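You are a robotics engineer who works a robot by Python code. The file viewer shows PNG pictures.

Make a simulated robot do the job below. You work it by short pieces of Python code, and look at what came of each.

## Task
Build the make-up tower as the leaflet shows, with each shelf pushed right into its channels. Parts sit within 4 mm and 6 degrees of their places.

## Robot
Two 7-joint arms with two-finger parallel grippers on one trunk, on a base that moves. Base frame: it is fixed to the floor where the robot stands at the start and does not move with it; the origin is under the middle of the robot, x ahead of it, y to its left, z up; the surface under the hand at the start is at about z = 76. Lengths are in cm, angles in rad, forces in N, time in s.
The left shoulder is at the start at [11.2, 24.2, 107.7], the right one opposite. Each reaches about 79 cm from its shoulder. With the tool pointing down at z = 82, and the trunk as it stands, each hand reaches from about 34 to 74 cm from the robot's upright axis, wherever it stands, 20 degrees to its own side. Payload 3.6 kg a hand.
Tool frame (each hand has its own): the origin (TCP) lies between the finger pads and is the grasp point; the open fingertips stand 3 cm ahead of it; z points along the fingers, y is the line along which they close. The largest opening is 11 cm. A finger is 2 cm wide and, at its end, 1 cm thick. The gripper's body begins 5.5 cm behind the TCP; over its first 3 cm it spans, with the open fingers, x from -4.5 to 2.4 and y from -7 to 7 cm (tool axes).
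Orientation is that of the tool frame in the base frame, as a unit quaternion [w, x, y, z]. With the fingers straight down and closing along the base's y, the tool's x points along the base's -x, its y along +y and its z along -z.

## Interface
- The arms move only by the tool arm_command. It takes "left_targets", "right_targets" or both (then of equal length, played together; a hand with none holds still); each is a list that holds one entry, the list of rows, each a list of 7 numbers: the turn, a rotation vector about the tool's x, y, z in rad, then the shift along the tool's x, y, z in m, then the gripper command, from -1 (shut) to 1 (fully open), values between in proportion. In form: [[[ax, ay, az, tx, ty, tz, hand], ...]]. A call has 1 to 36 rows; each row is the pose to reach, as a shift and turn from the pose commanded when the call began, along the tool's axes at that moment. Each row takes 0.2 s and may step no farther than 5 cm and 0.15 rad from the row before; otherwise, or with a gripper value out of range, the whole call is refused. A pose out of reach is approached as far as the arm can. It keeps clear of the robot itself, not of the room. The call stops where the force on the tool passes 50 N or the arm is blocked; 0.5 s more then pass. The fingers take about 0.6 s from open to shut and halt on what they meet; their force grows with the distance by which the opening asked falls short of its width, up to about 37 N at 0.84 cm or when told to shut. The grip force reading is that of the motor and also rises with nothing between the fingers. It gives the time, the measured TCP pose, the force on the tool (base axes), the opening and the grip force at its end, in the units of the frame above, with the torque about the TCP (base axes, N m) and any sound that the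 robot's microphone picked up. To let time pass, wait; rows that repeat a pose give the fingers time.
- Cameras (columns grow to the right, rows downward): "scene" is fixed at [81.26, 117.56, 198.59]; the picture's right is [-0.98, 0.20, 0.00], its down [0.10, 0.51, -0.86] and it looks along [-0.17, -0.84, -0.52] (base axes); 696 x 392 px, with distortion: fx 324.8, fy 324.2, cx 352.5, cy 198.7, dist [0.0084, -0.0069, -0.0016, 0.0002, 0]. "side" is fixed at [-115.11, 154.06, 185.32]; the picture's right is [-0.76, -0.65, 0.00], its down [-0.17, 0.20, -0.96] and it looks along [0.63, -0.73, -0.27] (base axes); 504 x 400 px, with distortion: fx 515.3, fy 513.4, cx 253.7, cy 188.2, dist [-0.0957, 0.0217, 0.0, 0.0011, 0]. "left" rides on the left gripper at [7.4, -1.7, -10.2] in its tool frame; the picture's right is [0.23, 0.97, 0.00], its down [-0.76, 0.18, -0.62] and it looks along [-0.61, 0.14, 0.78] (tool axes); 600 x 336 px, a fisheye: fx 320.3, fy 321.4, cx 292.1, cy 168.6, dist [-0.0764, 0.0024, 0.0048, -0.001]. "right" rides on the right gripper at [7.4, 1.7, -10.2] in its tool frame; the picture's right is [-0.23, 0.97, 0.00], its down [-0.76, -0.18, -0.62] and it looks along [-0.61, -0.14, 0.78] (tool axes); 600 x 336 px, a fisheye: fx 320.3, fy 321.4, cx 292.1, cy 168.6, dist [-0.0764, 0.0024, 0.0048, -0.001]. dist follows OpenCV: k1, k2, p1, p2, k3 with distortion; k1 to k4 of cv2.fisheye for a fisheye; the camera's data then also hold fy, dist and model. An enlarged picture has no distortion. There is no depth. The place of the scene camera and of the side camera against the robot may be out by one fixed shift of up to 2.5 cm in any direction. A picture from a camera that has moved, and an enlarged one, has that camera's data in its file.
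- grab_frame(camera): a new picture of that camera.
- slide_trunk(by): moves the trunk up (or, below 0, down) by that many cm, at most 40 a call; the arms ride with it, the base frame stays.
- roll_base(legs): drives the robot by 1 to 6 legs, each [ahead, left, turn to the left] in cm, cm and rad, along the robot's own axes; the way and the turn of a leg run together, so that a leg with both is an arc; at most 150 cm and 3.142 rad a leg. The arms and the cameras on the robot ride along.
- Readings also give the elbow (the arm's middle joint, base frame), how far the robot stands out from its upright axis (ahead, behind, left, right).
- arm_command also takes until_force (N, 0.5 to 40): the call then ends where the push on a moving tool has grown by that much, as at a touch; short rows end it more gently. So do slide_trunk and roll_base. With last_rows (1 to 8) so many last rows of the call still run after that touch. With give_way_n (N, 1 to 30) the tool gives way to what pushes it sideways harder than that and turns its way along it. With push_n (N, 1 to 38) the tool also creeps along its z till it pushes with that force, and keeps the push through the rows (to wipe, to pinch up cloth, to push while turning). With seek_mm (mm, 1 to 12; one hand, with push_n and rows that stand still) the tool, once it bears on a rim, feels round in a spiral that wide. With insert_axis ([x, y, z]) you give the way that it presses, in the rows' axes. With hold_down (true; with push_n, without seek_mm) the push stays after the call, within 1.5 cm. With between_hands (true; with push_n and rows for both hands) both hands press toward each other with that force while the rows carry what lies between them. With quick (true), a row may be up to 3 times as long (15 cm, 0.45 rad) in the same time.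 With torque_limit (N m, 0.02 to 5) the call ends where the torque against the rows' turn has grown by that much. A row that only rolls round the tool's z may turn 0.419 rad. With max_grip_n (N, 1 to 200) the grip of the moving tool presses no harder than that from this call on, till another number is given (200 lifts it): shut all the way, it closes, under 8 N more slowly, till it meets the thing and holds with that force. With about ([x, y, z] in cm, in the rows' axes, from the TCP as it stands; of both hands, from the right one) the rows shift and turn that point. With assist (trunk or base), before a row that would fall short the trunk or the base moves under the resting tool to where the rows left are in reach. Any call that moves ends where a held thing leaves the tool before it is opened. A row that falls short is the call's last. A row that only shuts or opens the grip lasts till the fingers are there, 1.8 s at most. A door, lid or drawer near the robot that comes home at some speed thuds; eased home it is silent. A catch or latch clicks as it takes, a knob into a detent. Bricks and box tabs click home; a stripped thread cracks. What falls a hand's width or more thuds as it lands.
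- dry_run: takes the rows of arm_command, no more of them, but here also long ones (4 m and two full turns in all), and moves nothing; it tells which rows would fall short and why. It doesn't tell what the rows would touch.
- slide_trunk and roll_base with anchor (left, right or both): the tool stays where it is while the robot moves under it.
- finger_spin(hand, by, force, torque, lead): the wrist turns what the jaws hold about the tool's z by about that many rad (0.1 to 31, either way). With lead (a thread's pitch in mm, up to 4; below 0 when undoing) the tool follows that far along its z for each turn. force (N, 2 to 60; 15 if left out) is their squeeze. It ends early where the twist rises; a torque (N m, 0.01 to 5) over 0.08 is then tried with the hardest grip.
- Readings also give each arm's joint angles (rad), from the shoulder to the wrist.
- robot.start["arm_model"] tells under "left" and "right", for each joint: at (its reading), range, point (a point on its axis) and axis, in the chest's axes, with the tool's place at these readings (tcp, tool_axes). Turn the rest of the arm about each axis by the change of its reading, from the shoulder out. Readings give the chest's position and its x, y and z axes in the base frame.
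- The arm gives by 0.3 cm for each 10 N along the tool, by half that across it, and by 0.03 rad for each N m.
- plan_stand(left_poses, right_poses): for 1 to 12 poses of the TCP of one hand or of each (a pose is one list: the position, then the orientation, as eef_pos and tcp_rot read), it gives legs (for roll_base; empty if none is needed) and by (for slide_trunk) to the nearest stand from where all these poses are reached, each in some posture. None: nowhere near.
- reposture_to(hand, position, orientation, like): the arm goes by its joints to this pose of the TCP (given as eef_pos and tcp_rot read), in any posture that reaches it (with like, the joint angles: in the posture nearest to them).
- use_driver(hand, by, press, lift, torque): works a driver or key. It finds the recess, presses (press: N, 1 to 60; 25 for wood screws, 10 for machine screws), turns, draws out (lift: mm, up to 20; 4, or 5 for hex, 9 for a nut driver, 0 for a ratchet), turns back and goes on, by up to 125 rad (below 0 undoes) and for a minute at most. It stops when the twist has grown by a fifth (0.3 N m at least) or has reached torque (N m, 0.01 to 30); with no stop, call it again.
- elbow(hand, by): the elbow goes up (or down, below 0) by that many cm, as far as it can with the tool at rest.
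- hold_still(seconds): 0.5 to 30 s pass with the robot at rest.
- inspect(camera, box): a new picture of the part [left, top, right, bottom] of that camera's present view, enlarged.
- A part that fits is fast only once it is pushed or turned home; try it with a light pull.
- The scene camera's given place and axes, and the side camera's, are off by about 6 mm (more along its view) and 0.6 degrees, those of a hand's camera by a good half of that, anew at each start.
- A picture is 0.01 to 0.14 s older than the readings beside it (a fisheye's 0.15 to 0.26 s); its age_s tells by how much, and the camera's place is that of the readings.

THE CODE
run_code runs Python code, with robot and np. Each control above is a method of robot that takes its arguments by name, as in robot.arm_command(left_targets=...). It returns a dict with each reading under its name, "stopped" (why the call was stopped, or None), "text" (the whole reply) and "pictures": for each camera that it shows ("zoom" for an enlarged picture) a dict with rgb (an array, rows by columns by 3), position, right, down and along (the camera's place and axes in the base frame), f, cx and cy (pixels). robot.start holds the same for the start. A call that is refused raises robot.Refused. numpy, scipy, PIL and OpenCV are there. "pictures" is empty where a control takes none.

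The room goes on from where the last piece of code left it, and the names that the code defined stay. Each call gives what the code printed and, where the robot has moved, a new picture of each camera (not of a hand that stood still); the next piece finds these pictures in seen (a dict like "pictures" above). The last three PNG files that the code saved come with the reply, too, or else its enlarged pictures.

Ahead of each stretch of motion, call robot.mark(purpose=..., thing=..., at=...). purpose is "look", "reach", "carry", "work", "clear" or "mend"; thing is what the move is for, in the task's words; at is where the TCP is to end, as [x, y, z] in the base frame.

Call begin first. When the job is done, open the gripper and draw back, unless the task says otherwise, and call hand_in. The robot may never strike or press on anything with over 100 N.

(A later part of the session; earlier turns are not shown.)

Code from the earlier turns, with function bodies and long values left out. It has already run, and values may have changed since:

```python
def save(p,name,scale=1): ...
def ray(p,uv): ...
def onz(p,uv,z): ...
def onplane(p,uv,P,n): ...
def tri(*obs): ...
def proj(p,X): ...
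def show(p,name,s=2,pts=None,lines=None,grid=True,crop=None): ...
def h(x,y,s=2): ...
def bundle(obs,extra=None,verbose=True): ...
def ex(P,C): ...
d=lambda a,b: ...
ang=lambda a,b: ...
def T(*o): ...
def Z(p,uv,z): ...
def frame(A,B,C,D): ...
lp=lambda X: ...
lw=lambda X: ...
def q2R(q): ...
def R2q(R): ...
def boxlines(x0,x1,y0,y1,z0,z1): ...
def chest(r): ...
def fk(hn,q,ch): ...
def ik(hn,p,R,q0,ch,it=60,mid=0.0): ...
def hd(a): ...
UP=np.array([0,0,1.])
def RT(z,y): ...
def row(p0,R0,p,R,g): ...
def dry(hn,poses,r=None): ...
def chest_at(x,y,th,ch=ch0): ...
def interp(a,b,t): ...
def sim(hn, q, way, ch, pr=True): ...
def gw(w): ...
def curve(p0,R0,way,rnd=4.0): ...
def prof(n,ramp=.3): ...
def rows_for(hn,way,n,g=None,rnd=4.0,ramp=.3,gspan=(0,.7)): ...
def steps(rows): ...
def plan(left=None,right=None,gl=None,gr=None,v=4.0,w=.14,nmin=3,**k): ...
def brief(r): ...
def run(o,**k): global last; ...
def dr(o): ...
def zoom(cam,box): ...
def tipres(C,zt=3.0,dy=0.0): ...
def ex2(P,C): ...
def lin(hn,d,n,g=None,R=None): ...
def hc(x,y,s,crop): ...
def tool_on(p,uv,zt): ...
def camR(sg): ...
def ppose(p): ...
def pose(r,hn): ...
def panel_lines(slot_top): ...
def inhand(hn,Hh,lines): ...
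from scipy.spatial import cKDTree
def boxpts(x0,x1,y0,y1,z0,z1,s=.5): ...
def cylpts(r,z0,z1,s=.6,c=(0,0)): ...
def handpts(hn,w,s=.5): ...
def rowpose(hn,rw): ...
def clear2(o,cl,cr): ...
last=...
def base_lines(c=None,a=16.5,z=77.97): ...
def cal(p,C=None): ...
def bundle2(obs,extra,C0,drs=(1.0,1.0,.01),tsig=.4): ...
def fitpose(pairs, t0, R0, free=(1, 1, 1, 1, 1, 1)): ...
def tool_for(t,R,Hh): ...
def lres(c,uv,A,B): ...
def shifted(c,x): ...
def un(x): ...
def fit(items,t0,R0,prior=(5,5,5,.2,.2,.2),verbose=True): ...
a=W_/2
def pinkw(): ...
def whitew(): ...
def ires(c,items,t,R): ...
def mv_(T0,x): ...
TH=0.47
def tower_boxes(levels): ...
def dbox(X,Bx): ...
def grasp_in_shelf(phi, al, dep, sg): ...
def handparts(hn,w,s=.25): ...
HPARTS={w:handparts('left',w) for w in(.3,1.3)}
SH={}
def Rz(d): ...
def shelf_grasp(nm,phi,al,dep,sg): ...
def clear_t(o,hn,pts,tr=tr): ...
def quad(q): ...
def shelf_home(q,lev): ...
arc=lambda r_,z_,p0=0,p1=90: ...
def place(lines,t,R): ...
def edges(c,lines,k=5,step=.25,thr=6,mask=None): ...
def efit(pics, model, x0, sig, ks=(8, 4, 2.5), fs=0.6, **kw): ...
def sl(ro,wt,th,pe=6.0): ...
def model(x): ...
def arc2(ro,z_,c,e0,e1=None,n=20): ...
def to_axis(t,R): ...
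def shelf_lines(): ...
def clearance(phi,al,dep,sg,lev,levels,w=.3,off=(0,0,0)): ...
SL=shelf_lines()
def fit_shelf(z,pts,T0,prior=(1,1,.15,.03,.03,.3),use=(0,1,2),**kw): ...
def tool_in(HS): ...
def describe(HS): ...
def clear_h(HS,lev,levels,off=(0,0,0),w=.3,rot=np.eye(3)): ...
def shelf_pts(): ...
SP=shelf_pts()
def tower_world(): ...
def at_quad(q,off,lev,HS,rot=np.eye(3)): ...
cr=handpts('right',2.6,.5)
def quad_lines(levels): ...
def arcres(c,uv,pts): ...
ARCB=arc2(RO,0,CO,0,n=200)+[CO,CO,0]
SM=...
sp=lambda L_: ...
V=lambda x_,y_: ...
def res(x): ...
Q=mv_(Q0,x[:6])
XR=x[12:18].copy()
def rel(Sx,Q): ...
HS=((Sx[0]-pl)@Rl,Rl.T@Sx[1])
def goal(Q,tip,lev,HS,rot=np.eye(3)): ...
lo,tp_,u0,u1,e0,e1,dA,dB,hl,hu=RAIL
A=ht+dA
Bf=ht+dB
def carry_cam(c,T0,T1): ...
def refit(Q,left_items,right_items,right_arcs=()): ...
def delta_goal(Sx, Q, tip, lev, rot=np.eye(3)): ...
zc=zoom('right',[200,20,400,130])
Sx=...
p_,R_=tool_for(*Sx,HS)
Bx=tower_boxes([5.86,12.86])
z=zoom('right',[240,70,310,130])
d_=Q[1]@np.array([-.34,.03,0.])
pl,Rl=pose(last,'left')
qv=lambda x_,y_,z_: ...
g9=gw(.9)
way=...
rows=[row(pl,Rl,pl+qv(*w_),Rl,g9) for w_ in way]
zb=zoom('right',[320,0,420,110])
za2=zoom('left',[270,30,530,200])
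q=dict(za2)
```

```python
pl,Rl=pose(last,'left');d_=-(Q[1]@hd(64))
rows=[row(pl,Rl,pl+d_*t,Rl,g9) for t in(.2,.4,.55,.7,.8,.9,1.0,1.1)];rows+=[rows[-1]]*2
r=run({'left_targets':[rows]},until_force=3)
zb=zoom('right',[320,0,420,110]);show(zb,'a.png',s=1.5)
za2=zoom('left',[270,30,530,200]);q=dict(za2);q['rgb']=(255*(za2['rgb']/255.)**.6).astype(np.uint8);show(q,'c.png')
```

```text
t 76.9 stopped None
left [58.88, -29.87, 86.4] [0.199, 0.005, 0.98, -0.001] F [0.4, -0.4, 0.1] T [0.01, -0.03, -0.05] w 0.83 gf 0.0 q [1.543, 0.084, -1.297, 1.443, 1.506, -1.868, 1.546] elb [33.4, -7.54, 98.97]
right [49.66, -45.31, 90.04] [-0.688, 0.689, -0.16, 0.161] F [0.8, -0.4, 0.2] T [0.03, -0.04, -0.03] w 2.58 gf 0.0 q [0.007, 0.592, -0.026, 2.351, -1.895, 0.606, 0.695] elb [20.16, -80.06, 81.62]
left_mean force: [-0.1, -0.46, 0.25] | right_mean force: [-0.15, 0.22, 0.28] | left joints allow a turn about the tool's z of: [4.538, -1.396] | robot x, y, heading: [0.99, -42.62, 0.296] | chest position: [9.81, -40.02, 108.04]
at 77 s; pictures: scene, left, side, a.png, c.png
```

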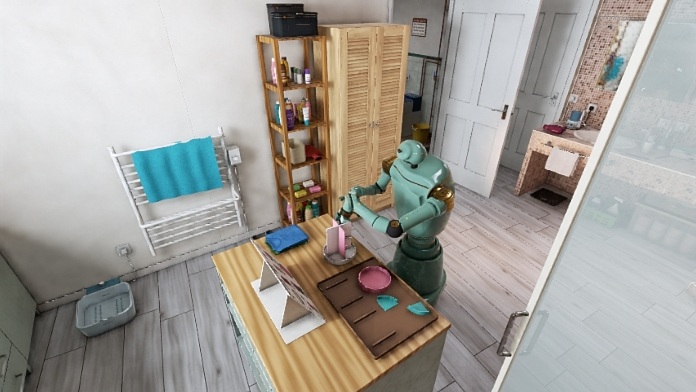

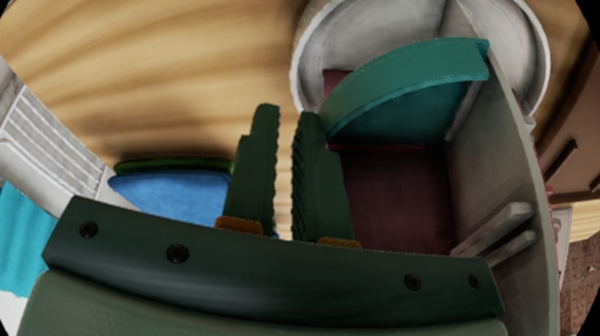

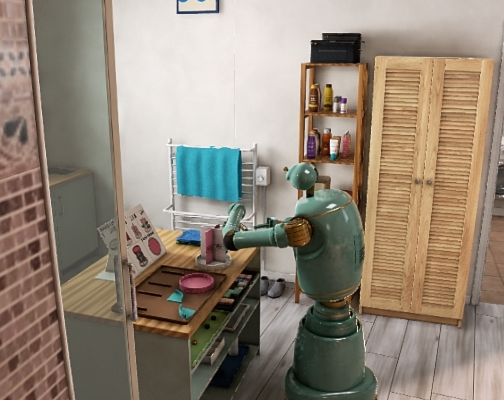

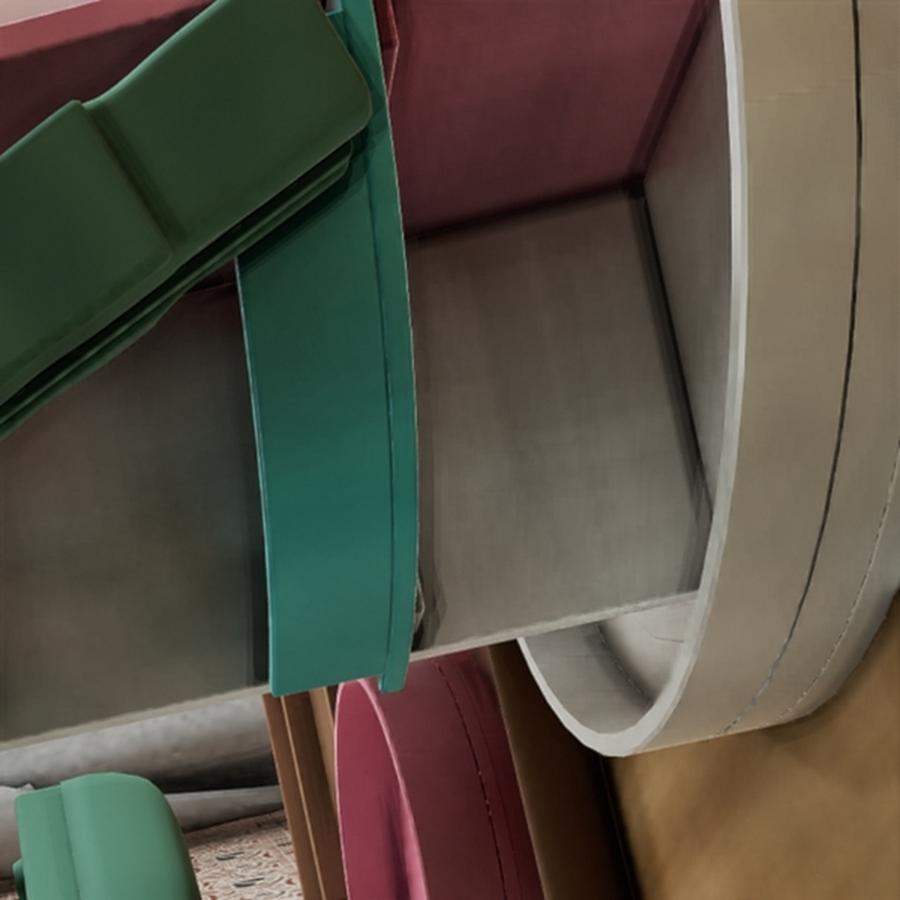

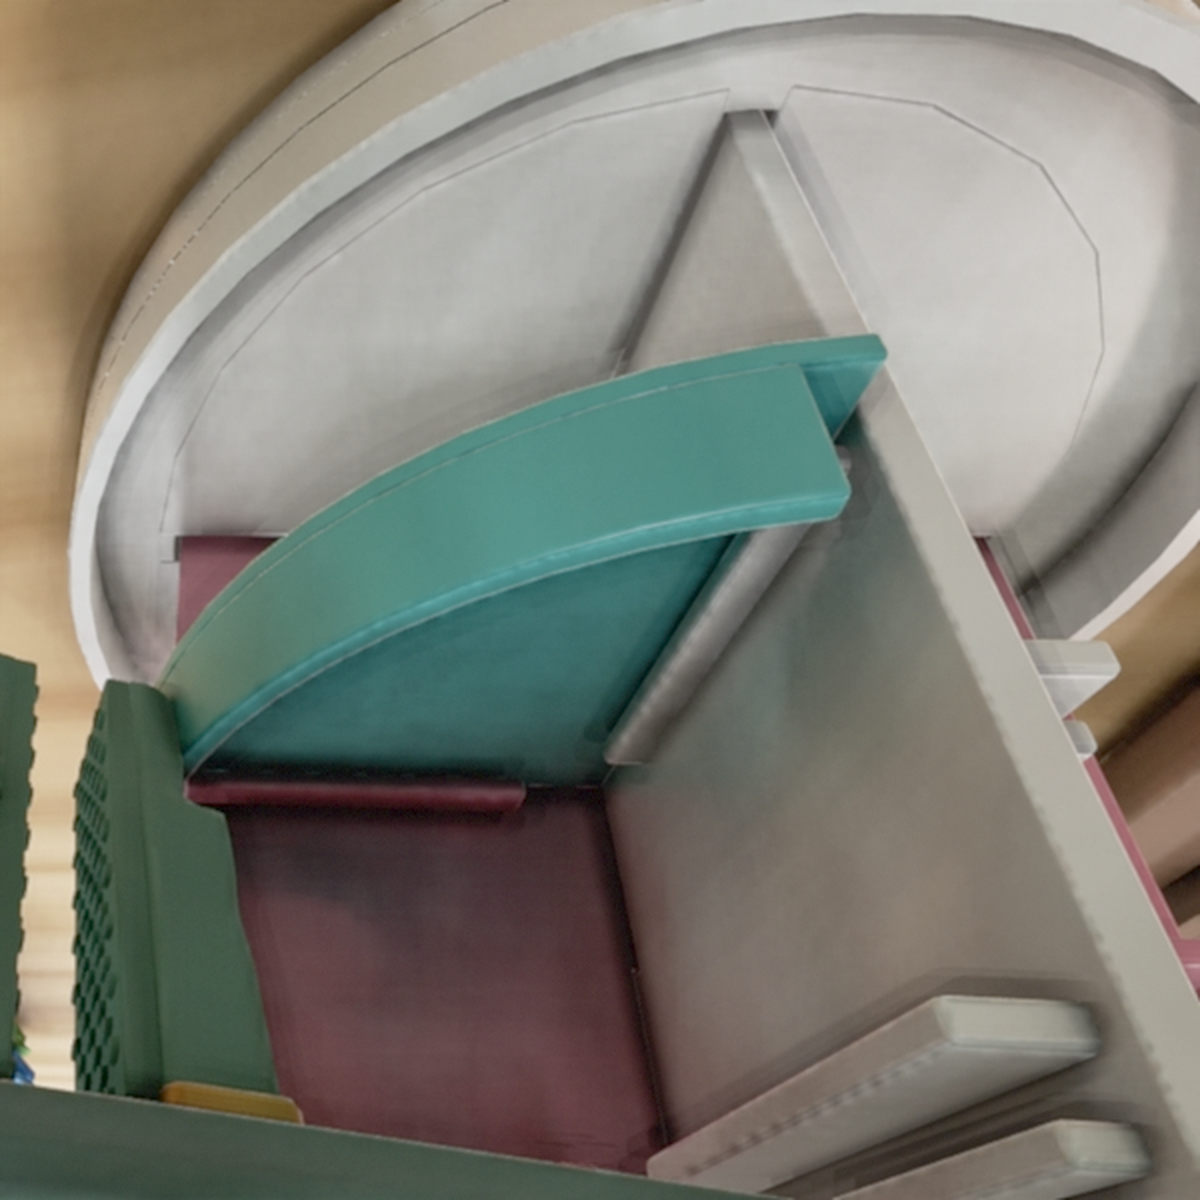

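```python
pl,Rl=pose(last,'left');d_=-(Q[1]@hd(55))
rows=[row(pl,Rl,pl+d_*t,Rl,g9) for t in(.08,.16,.25)];rows+=[rows[-1]]*3
r=run({'left_targets':[rows]})
za2=zoom('left',[400,30,520,170]);q=dict(za2);q['rgb']=(255*(za2['rgb']/255.)**.6).astype(np.uint8);show(q,'c.png')
```

```text
t 78.2 stopped None
left [58.97, -29.59, 86.44] [0.199, 0.005, 0.98, -0.001] F [-0.4, -1.0, 0.9] T [-0.01, 0.0, -0.01] w 0.83 gf 0.0 q [1.543, 0.089, -1.293, 1.442, 1.506, -1.864, 1.536] elb [33.15, -7.49, 99.09]
right [49.66, -45.3, 90.04] [-0.688, 0.689, -0.16, 0.161] F [0.2, -0.4, -0.8] T [0.0, 0.0, 0.02] w 2.58 gf 0.0 q [0.007, 0.592, -0.026, 2.351, -1.895, 0.606, 0.695] elb [20.16, -80.06, 81.62]
left_mean force: [0.01, -1.83, 0.88] | right_mean force: [-0.12, -0.07, -0.34] | left joints allow a turn about the tool's z of: [4.538, -1.396] | robot x, y, heading: [0.99, -42.62, 0.296] | chest position: [9.81, -40.01, 108.04]
at 78 s; pictures: scene, left, side, c.png
```

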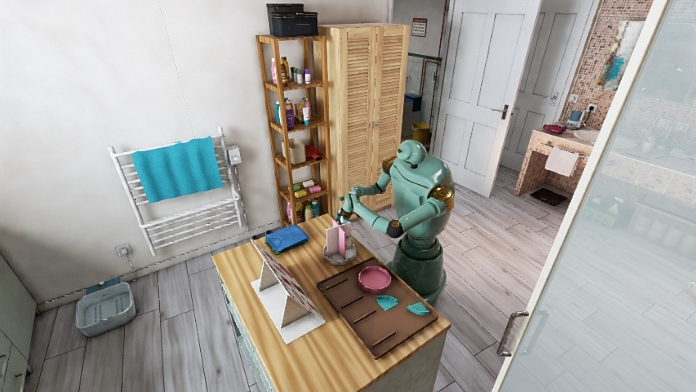

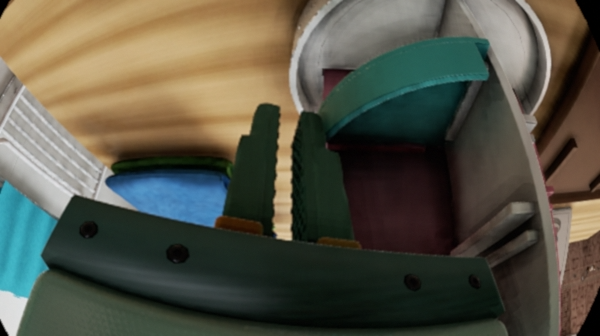

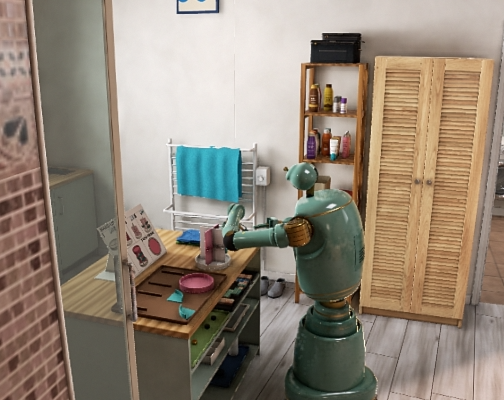

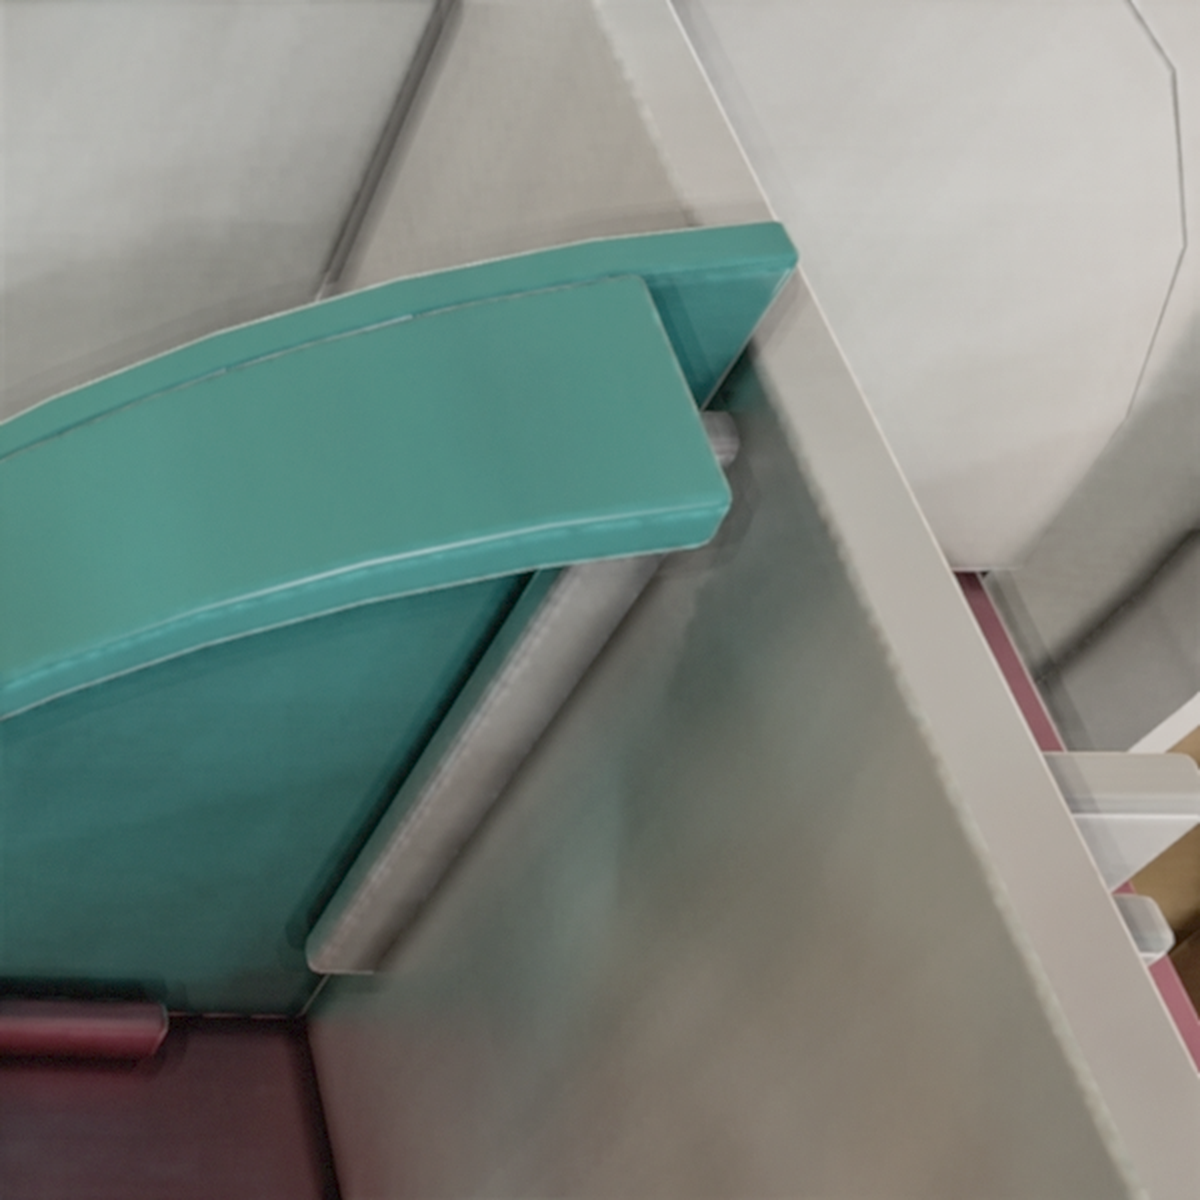

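```python
TW=Q[0].copy();YAW=np.degrees(np.arctan2(Q[1][1,0],Q[1][0,0]))%360-180;print(TW,YAW)
def axis_frame(nm):
    t,an=SH[nm];return to_axis(t+[.1,.1,-.19],Rz(an))
S1=axis_frame('s1');p,R=grasp_in_shelf(56,0,.95,-1);gp=(S1[0]+S1[1]@p,S1[1]@R);pre=(gp[0]+[0,0,4.5],gp[1])
pl,Rl=pose(last,'left')
wl=[(pl+qv(2,2.2,1),Rl),(pl+qv(9.5,1.5,7),interp((pl,Rl),pre,.25)[1]),(np.array([45,-12,96.]),interp((pl,Rl),pre,.6)[1]),(pre[0]+[0,-4,5],pre[1]),pre]
o=plan(left=wl,gl=gw(1.7),v=4.2,rnd=3)
def tower_cloud(shelves):
    return cKDTree(np.vstack([tower_world()]+[(SP+[0,0,lev])@quad(q)[1].T+quad(q)[0] for q,lev in shelves]))
tr=tower_cloud([('R',5.86)]);cl=handpts('left',1.7,.4)
print(clear_t(o,'left',cl,tr),clear2(o,cl,cr)[:,:2].T,sep='\n');print(robot.dry_run(**o)['text'])
```

```text
[ 59.812 -20.976  76.603] 16.37725421451313
[ 0.1  0.4  1.4  3.1  4.5  5.5  4.6  2.9  4.   6.   9.2 11.5 12.2 13.9 15.9 18.5 21.3 23.5 25.  26.  26.7 27.1]
[[ 7.6  6.5  5.5  4.6  5.3  7.4 10.4 13.7 17.3 21.1 24.8 28.4 31.8 35.3 39.  42.6 46.1 48.6 50.3 51.4 52.2 52.6]
 [83.4 83.8 84.7 86.1 88.  89.8 90.7 91.1 91.6 92.1 92.6 92.3 91.4 90.5 89.5 88.6 87.7 86.5 85.  83.5 82.6 82.1]]
every row is in reach
at 78 s; pictures: scene, side
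```

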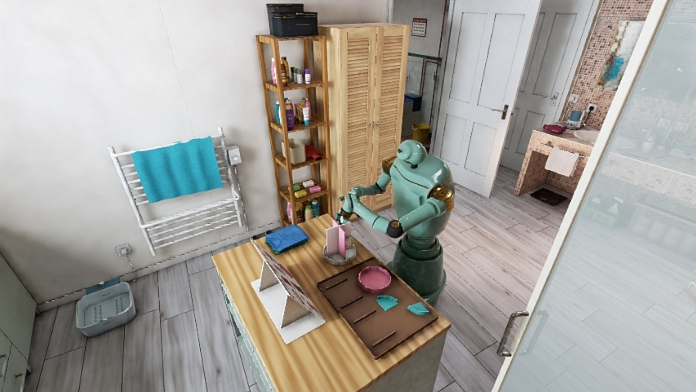

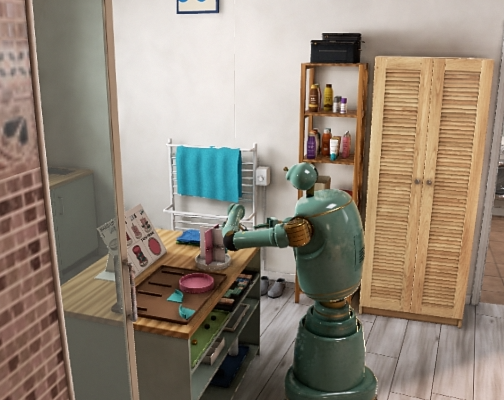

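```python
o=plan(left=wl,gl=gw(1.7),v=4.2,rnd=3,gspan=(.3,.5))
robot.mark(purpose='reach',thing='second shelf',at=list(map(float,pre[0])))
r=run(o)
zg=zoom('left',[220,0,480,130]);show(cal(zg),'a.png',lines=place(SL,*S1))
zt=zoom('right',[225,0,420,60]);show(shifted(cal(zt),XR),'b.png',lines=place(quad_lines([12.86]),*Q))
```

```text
t 83.1 stopped None
left [44.78, 15.88, 85.17] [0.002, 0.108, 0.994, 0.0] F [-0.6, -0.9, -0.2] T [-0.02, 0.02, 0.01] w 1.69 gf 0.0 q [1.354, 0.904, -0.873, 1.293, 1.986, -2.215, 0.52] elb [16.4, 11.72, 99.32]
right [49.65, -45.29, 90.04] [-0.688, 0.689, -0.16, 0.161] F [0.1, 0.1, -0.1] T [0.01, 0.02, 0.02] w 2.58 gf 0.1 q [0.007, 0.592, -0.028, 2.349, -1.894, 0.604, 0.693] elb [20.16, -80.06, 81.62]
left joints allow a turn about the tool's z of: [3.665, -2.618] | robot x, y, heading: [0.99, -42.62, 0.296] | chest position: [9.79, -40.0, 108.07]
at 83 s; pictures: scene, left, side, a.png, b.png
```

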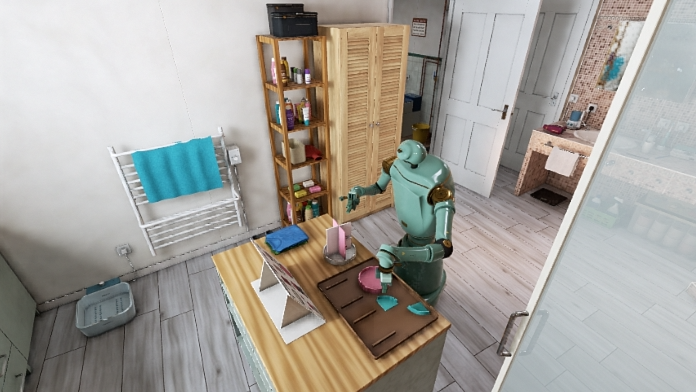

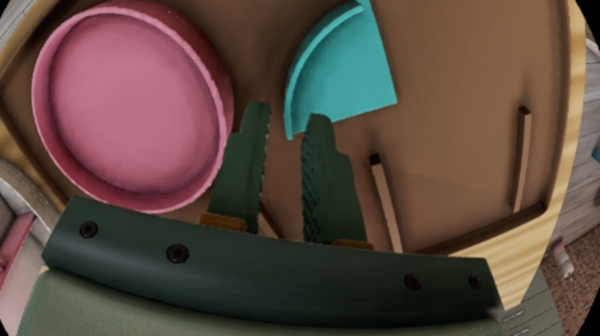

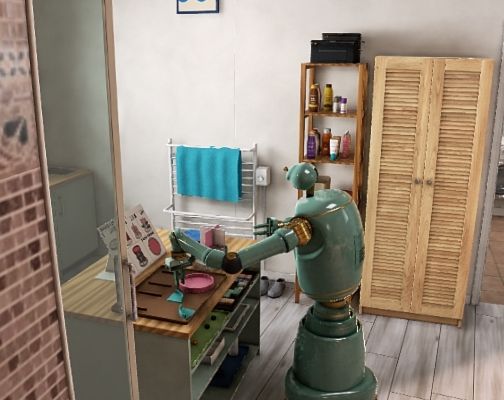

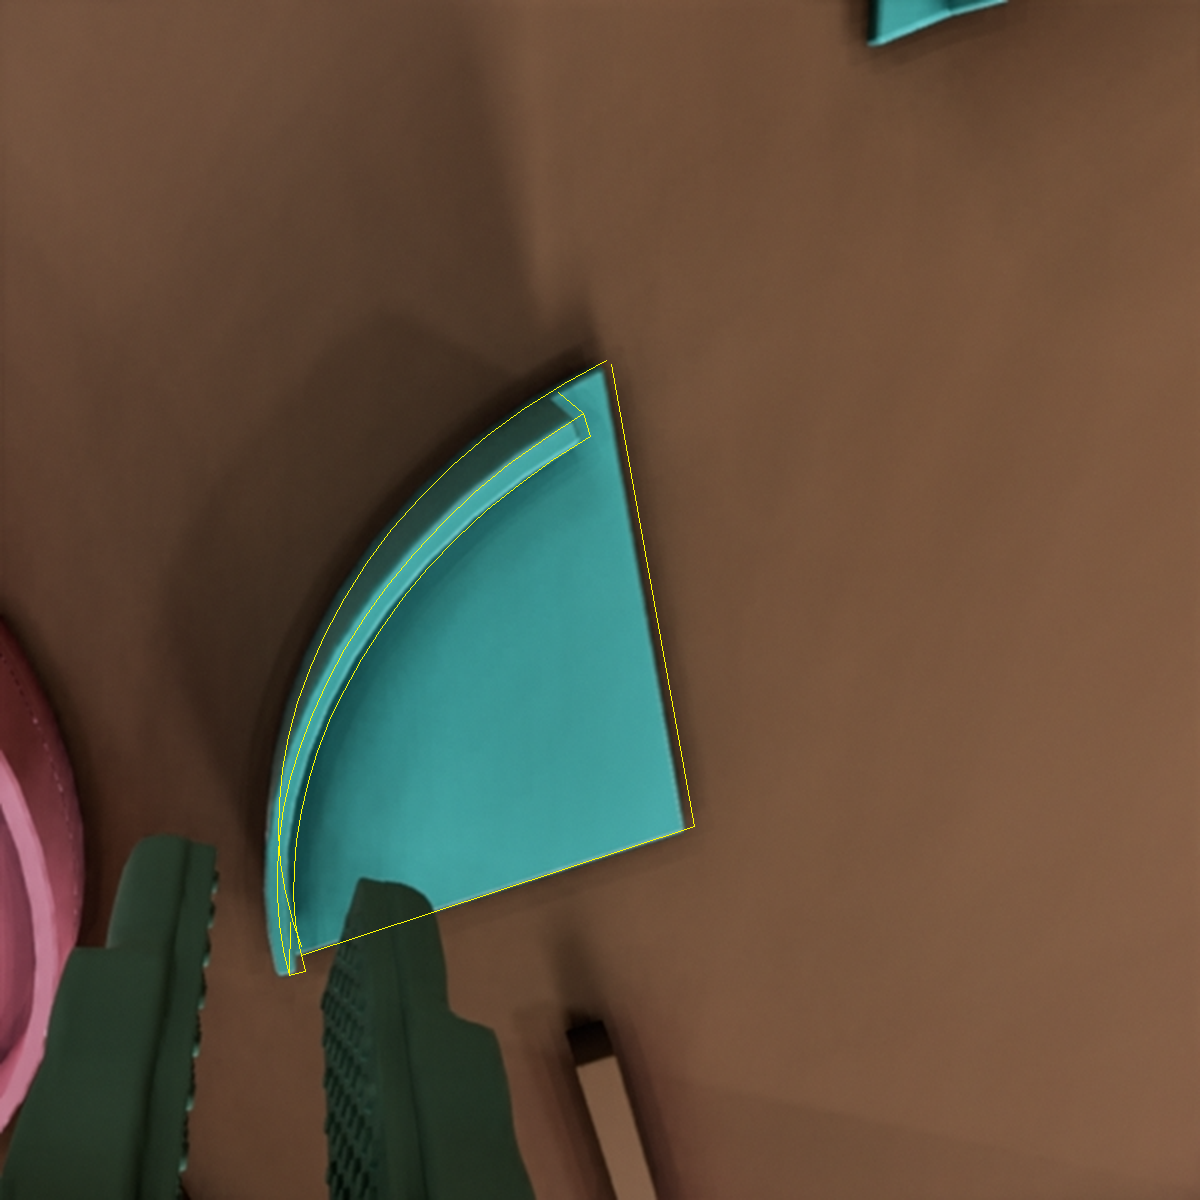

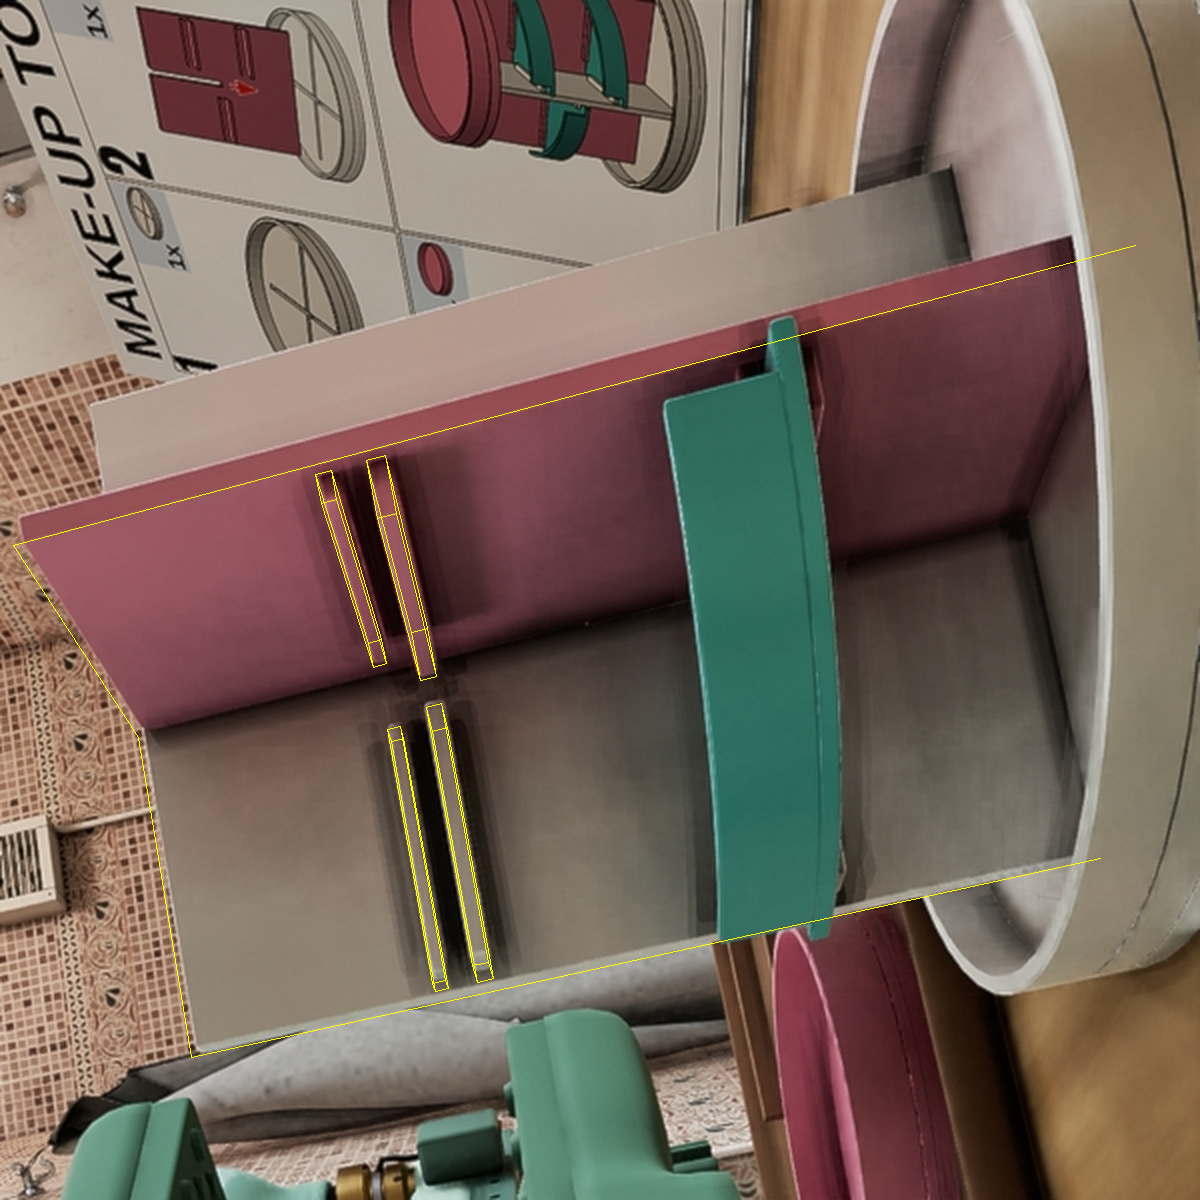

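```python
S1=fit([(zg,h(*uv),*SM[k]) for k,uv in[('tip',(684,828)),('Aft',(603,371)),('Awo',(576,416)),('Awi',(581,441)),('Bedge',(310,951)),('Bwo',(277,976)),('Bwi',(294,973))]],*S1,prior=(1,1,.1,.004,.004,.1))
p,R=grasp_in_shelf(56,0,.95,-1);gp=(S1[0]+S1[1]@p,RT(-UP,(S1[1]@R)[:,1]));print(gp)
robot.mark(purpose='reach',thing='second shelf, by its wall',at=list(map(float,gp[0])))
o=plan(left=[(gp[0]+[0,0,2],gp[1]),gp],v=1.1,rnd=1)
rows=o['left_targets'][0];rows+=[rows[-1][:6]+[g_] for g_ in(-.8,-.9,-1,-1,-1)]
r=run(o)
zg=zoom('left',[250,0,470,170]);show(cal(zg),'a.png',lines=place(SL,*S1))
```

```text
res [-0.1  1.5  0.1 -1.2 -0.7  1.   0.2 -0.3 -0.5  0.7  0.  -0.  -0.1] dx [ 0.088 -0.178  0.002 -0.001 -0.001 -0.01 ]
(array([44.542, 15.848, 80.578]), array([[-0.975,  0.222, -0.   ],
       [ 0.222,  0.975, -0.   ],
       [ 0.   ,  0.   , -1.   ]]))
t 86.0 stopped None
left [44.38, 16.09, 80.63] [-0.003, 0.109, 0.994, -0.001] F [-0.1, 0.6, 0.3] T [0.02, -0.02, -0.01] w 0.25 gf 37.0 q [1.262, 0.885, -0.853, 1.257, 1.871, -2.094, 0.419] elb [15.96, 11.11, 97.47]
right [49.65, -45.28, 90.04] [-0.688, 0.689, -0.16, 0.161] F [0.0, -0.4, 0.9] T [-0.02, -0.02, 0.0] w 2.58 gf 0.1 q [0.007, 0.592, -0.028, 2.349, -1.894, 0.604, 0.693] elb [20.16, -80.06, 81.62]
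left_mean force: [0.11, 0.03, -0.04] | right_mean force: [-0.07, 0.16, -0.1] | left joints allow a turn about the tool's z of: [3.491, -2.618] | robot x, y, heading: [0.99, -42.62, 0.296] | chest position: [9.79, -39.99, 108.07]
at 86 s; pictures: scene, left, side, a.png
```

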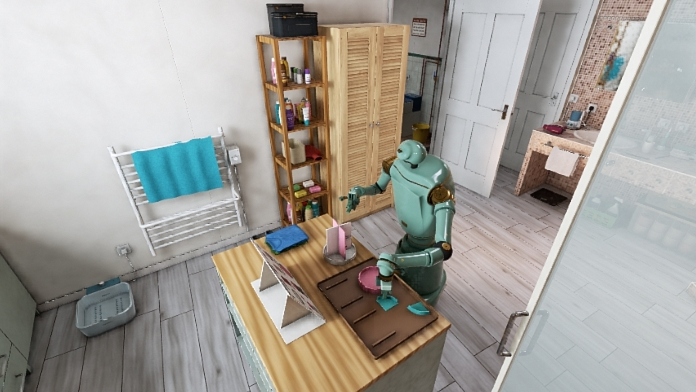

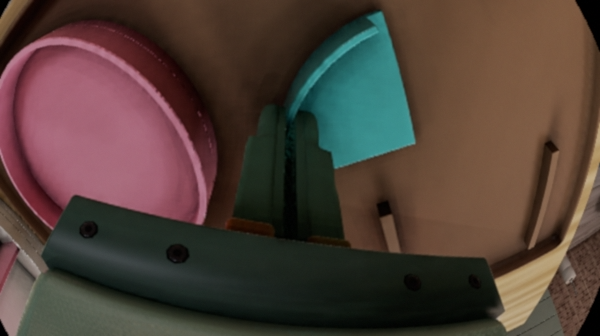

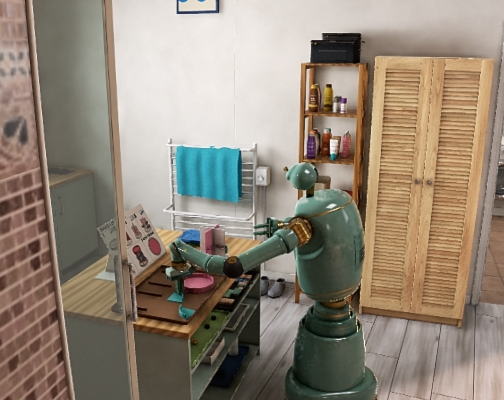

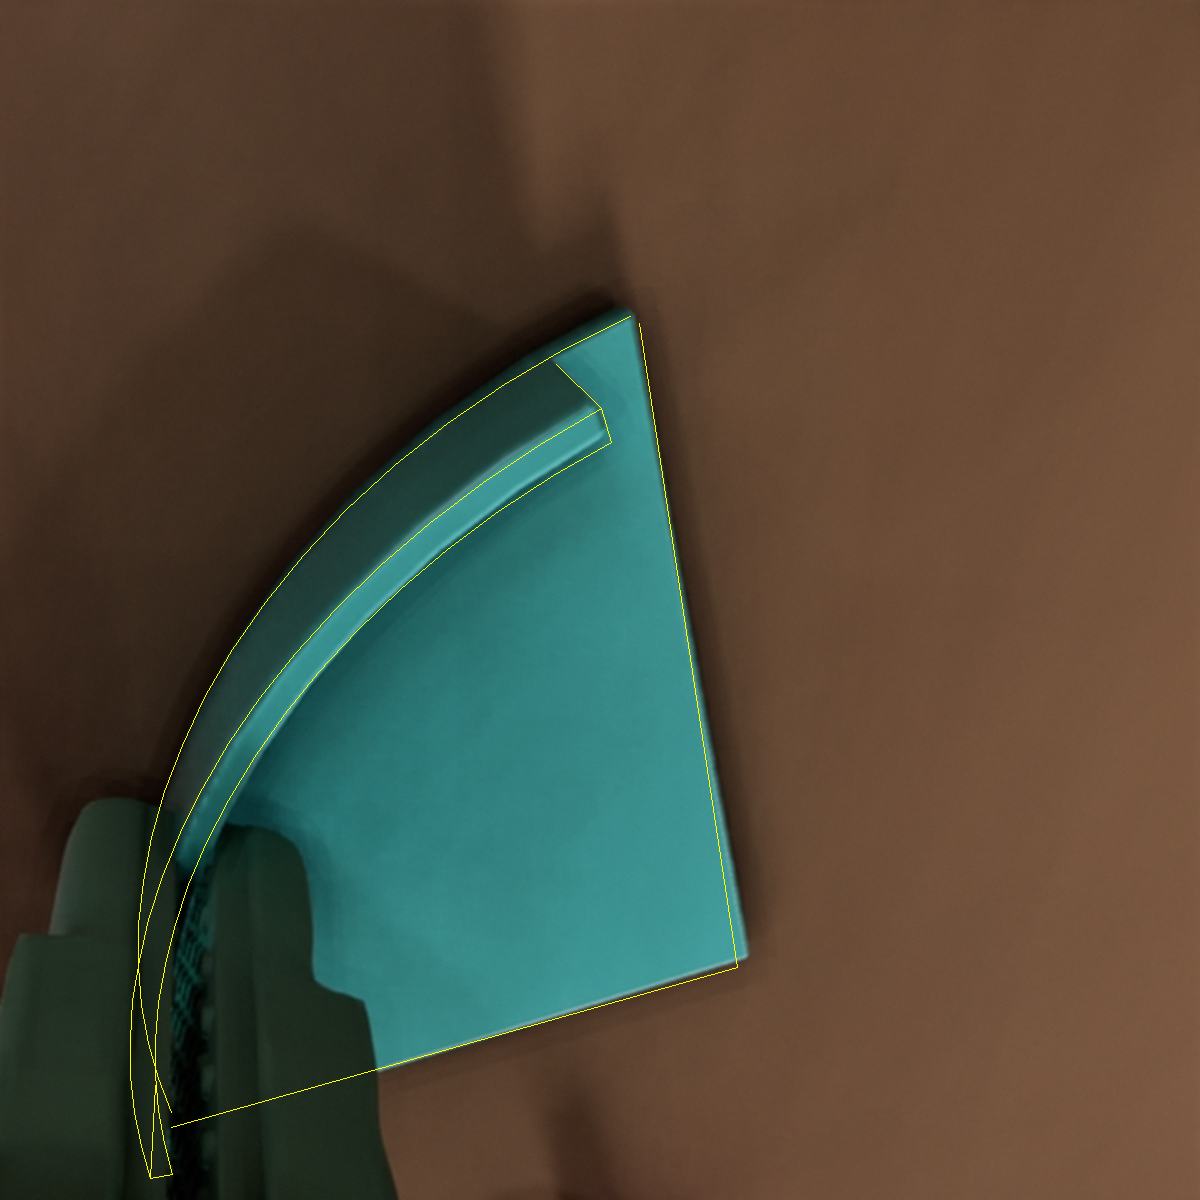

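```python
Sg=fit([(zg,h(*uv),*SM[k]) for k,uv in[('tip',(747,956)),('Aft',(633,316)),('Awo',(596,402)),('Awi',(605,434)),('Awb',(553,361)),('Bedge',(379,1071))]],*S1,prior=(1,1,.15,.004,.004,.2))
pl,Rl=pose(last,'left');HS=((Sg[0]-pl)@Rl,Rl.T@Sg[1]);describe(HS);print(clear_h(HS,12.86,[5.86,12.86]))
LV=12.95
wl=[(pl+[0,-.5,8],Rl),at_quad('R',(11.5,-14,3),LV,HS),at_quad('R',(11,2.8,1.5),LV,HS),at_quad('R',(4,2.6,.1),LV,HS),at_quad('R',(1.5,1.5,0),LV,HS)]
o=plan(left=wl,v=4.0,rnd=3)
cl=np.vstack([handpts('left',.3,.4),SP@HS[1].T+HS[0]])
c_=clear_t(o,'left',cl,tr);c2_=clear2(o,cl,cr)[:,:2].T;print(c_,c2_,sep='\n');t_=robot.dry_run(**o)['text'];print(t_)
if c_[:-4].min()>1.2 and c_.min()>.4 and c2_[0].min()>2.5 and 'every row' in t_:
    robot.mark(purpose='carry',thing='second shelf to the top channels',at=list(map(float,wl[-1][0])))
    r=run(o)
    zb=zoom('right',[265,0,345,6]);show(zb,'a.png')
    zc=zoom('right',[265,35,345,115]);show(zc,'b.png')
    za2=zoom('left',[320,0,500,190]);q=dict(za2);q['rgb']=(255*(za2['rgb']/255.)**.7).astype(np.uint8);show(q,'c.png')
```

```text
res [ 0.5  0.6 -0.1  0.  -0.1  0.2  0.7  0.6 -0.9 -0.9 -0.8] dx [-0.122  0.126 -0.068 -0.    -0.002  0.024]
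tips at [4.201 6.264 1.279] phi 56.15431059449533 r 7.542051154271311 closing dir 54.993773418329496 y_z -0.00228051179320921 lean 0.4568050862165347
{'fin': 2.0, 'house': 3.81, 'box': 4.2, 'cam': 7.9, 'wrist': 8.91}
[25.9 26.2 26.7 26.7 25.9 23.7 20.8 18.1 15.9 13.7 12.2 11.1 10.5  7.7  5.3  4.5  4.3  4.2  3.4  1.9  1.6  1.3  0.8  0.6]
[[52.5 52.5 52.4 52.2 51.3 48.8 45.2 41.6 38.1 34.6 31.2 28.  24.9 22.  18.7 15.3 12.2  8.9  7.4  8.1  9.2  9.8 10.4 10.8]
 [76.9 78.  79.7 81.8 83.9 85.2 86.1 87.  87.9 88.8 89.7 90.7 91.6 92.3 92.2 91.9 91.5 91.2 90.7 90.2 89.9 89.6 89.6 89.6]]
every row is in reach
t 91.4 stopped None
left [56.11, -30.15, 93.64] [-0.004, 0.161, 0.987, 0.002] F [0.4, 0.2, -0.7] T [0.0, 0.0, -0.01] w 0.25 gf 36.9 q [1.772, -0.047, -1.272, 1.127, 2.22, -2.297, 1.36] elb [35.31, -11.34, 106.16]
right [49.66, -45.3, 90.04] [-0.688, 0.689, -0.16, 0.161] F [0.0, -0.1, -0.4] T [-0.02, 0.05, -0.04] w 2.58 gf 0.0 q [0.007, 0.592, -0.026, 2.351, -1.895, 0.606, 0.695] elb [20.16, -80.06, 81.62]
left joints allow a turn about the tool's z of: [4.712, -2.269] | robot x, y, heading: [0.99, -42.62, 0.296] | chest position: [9.82, -40.01, 108.03]
at 91 s; pictures: scene, left, side, a.png, b.png, c.png
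```

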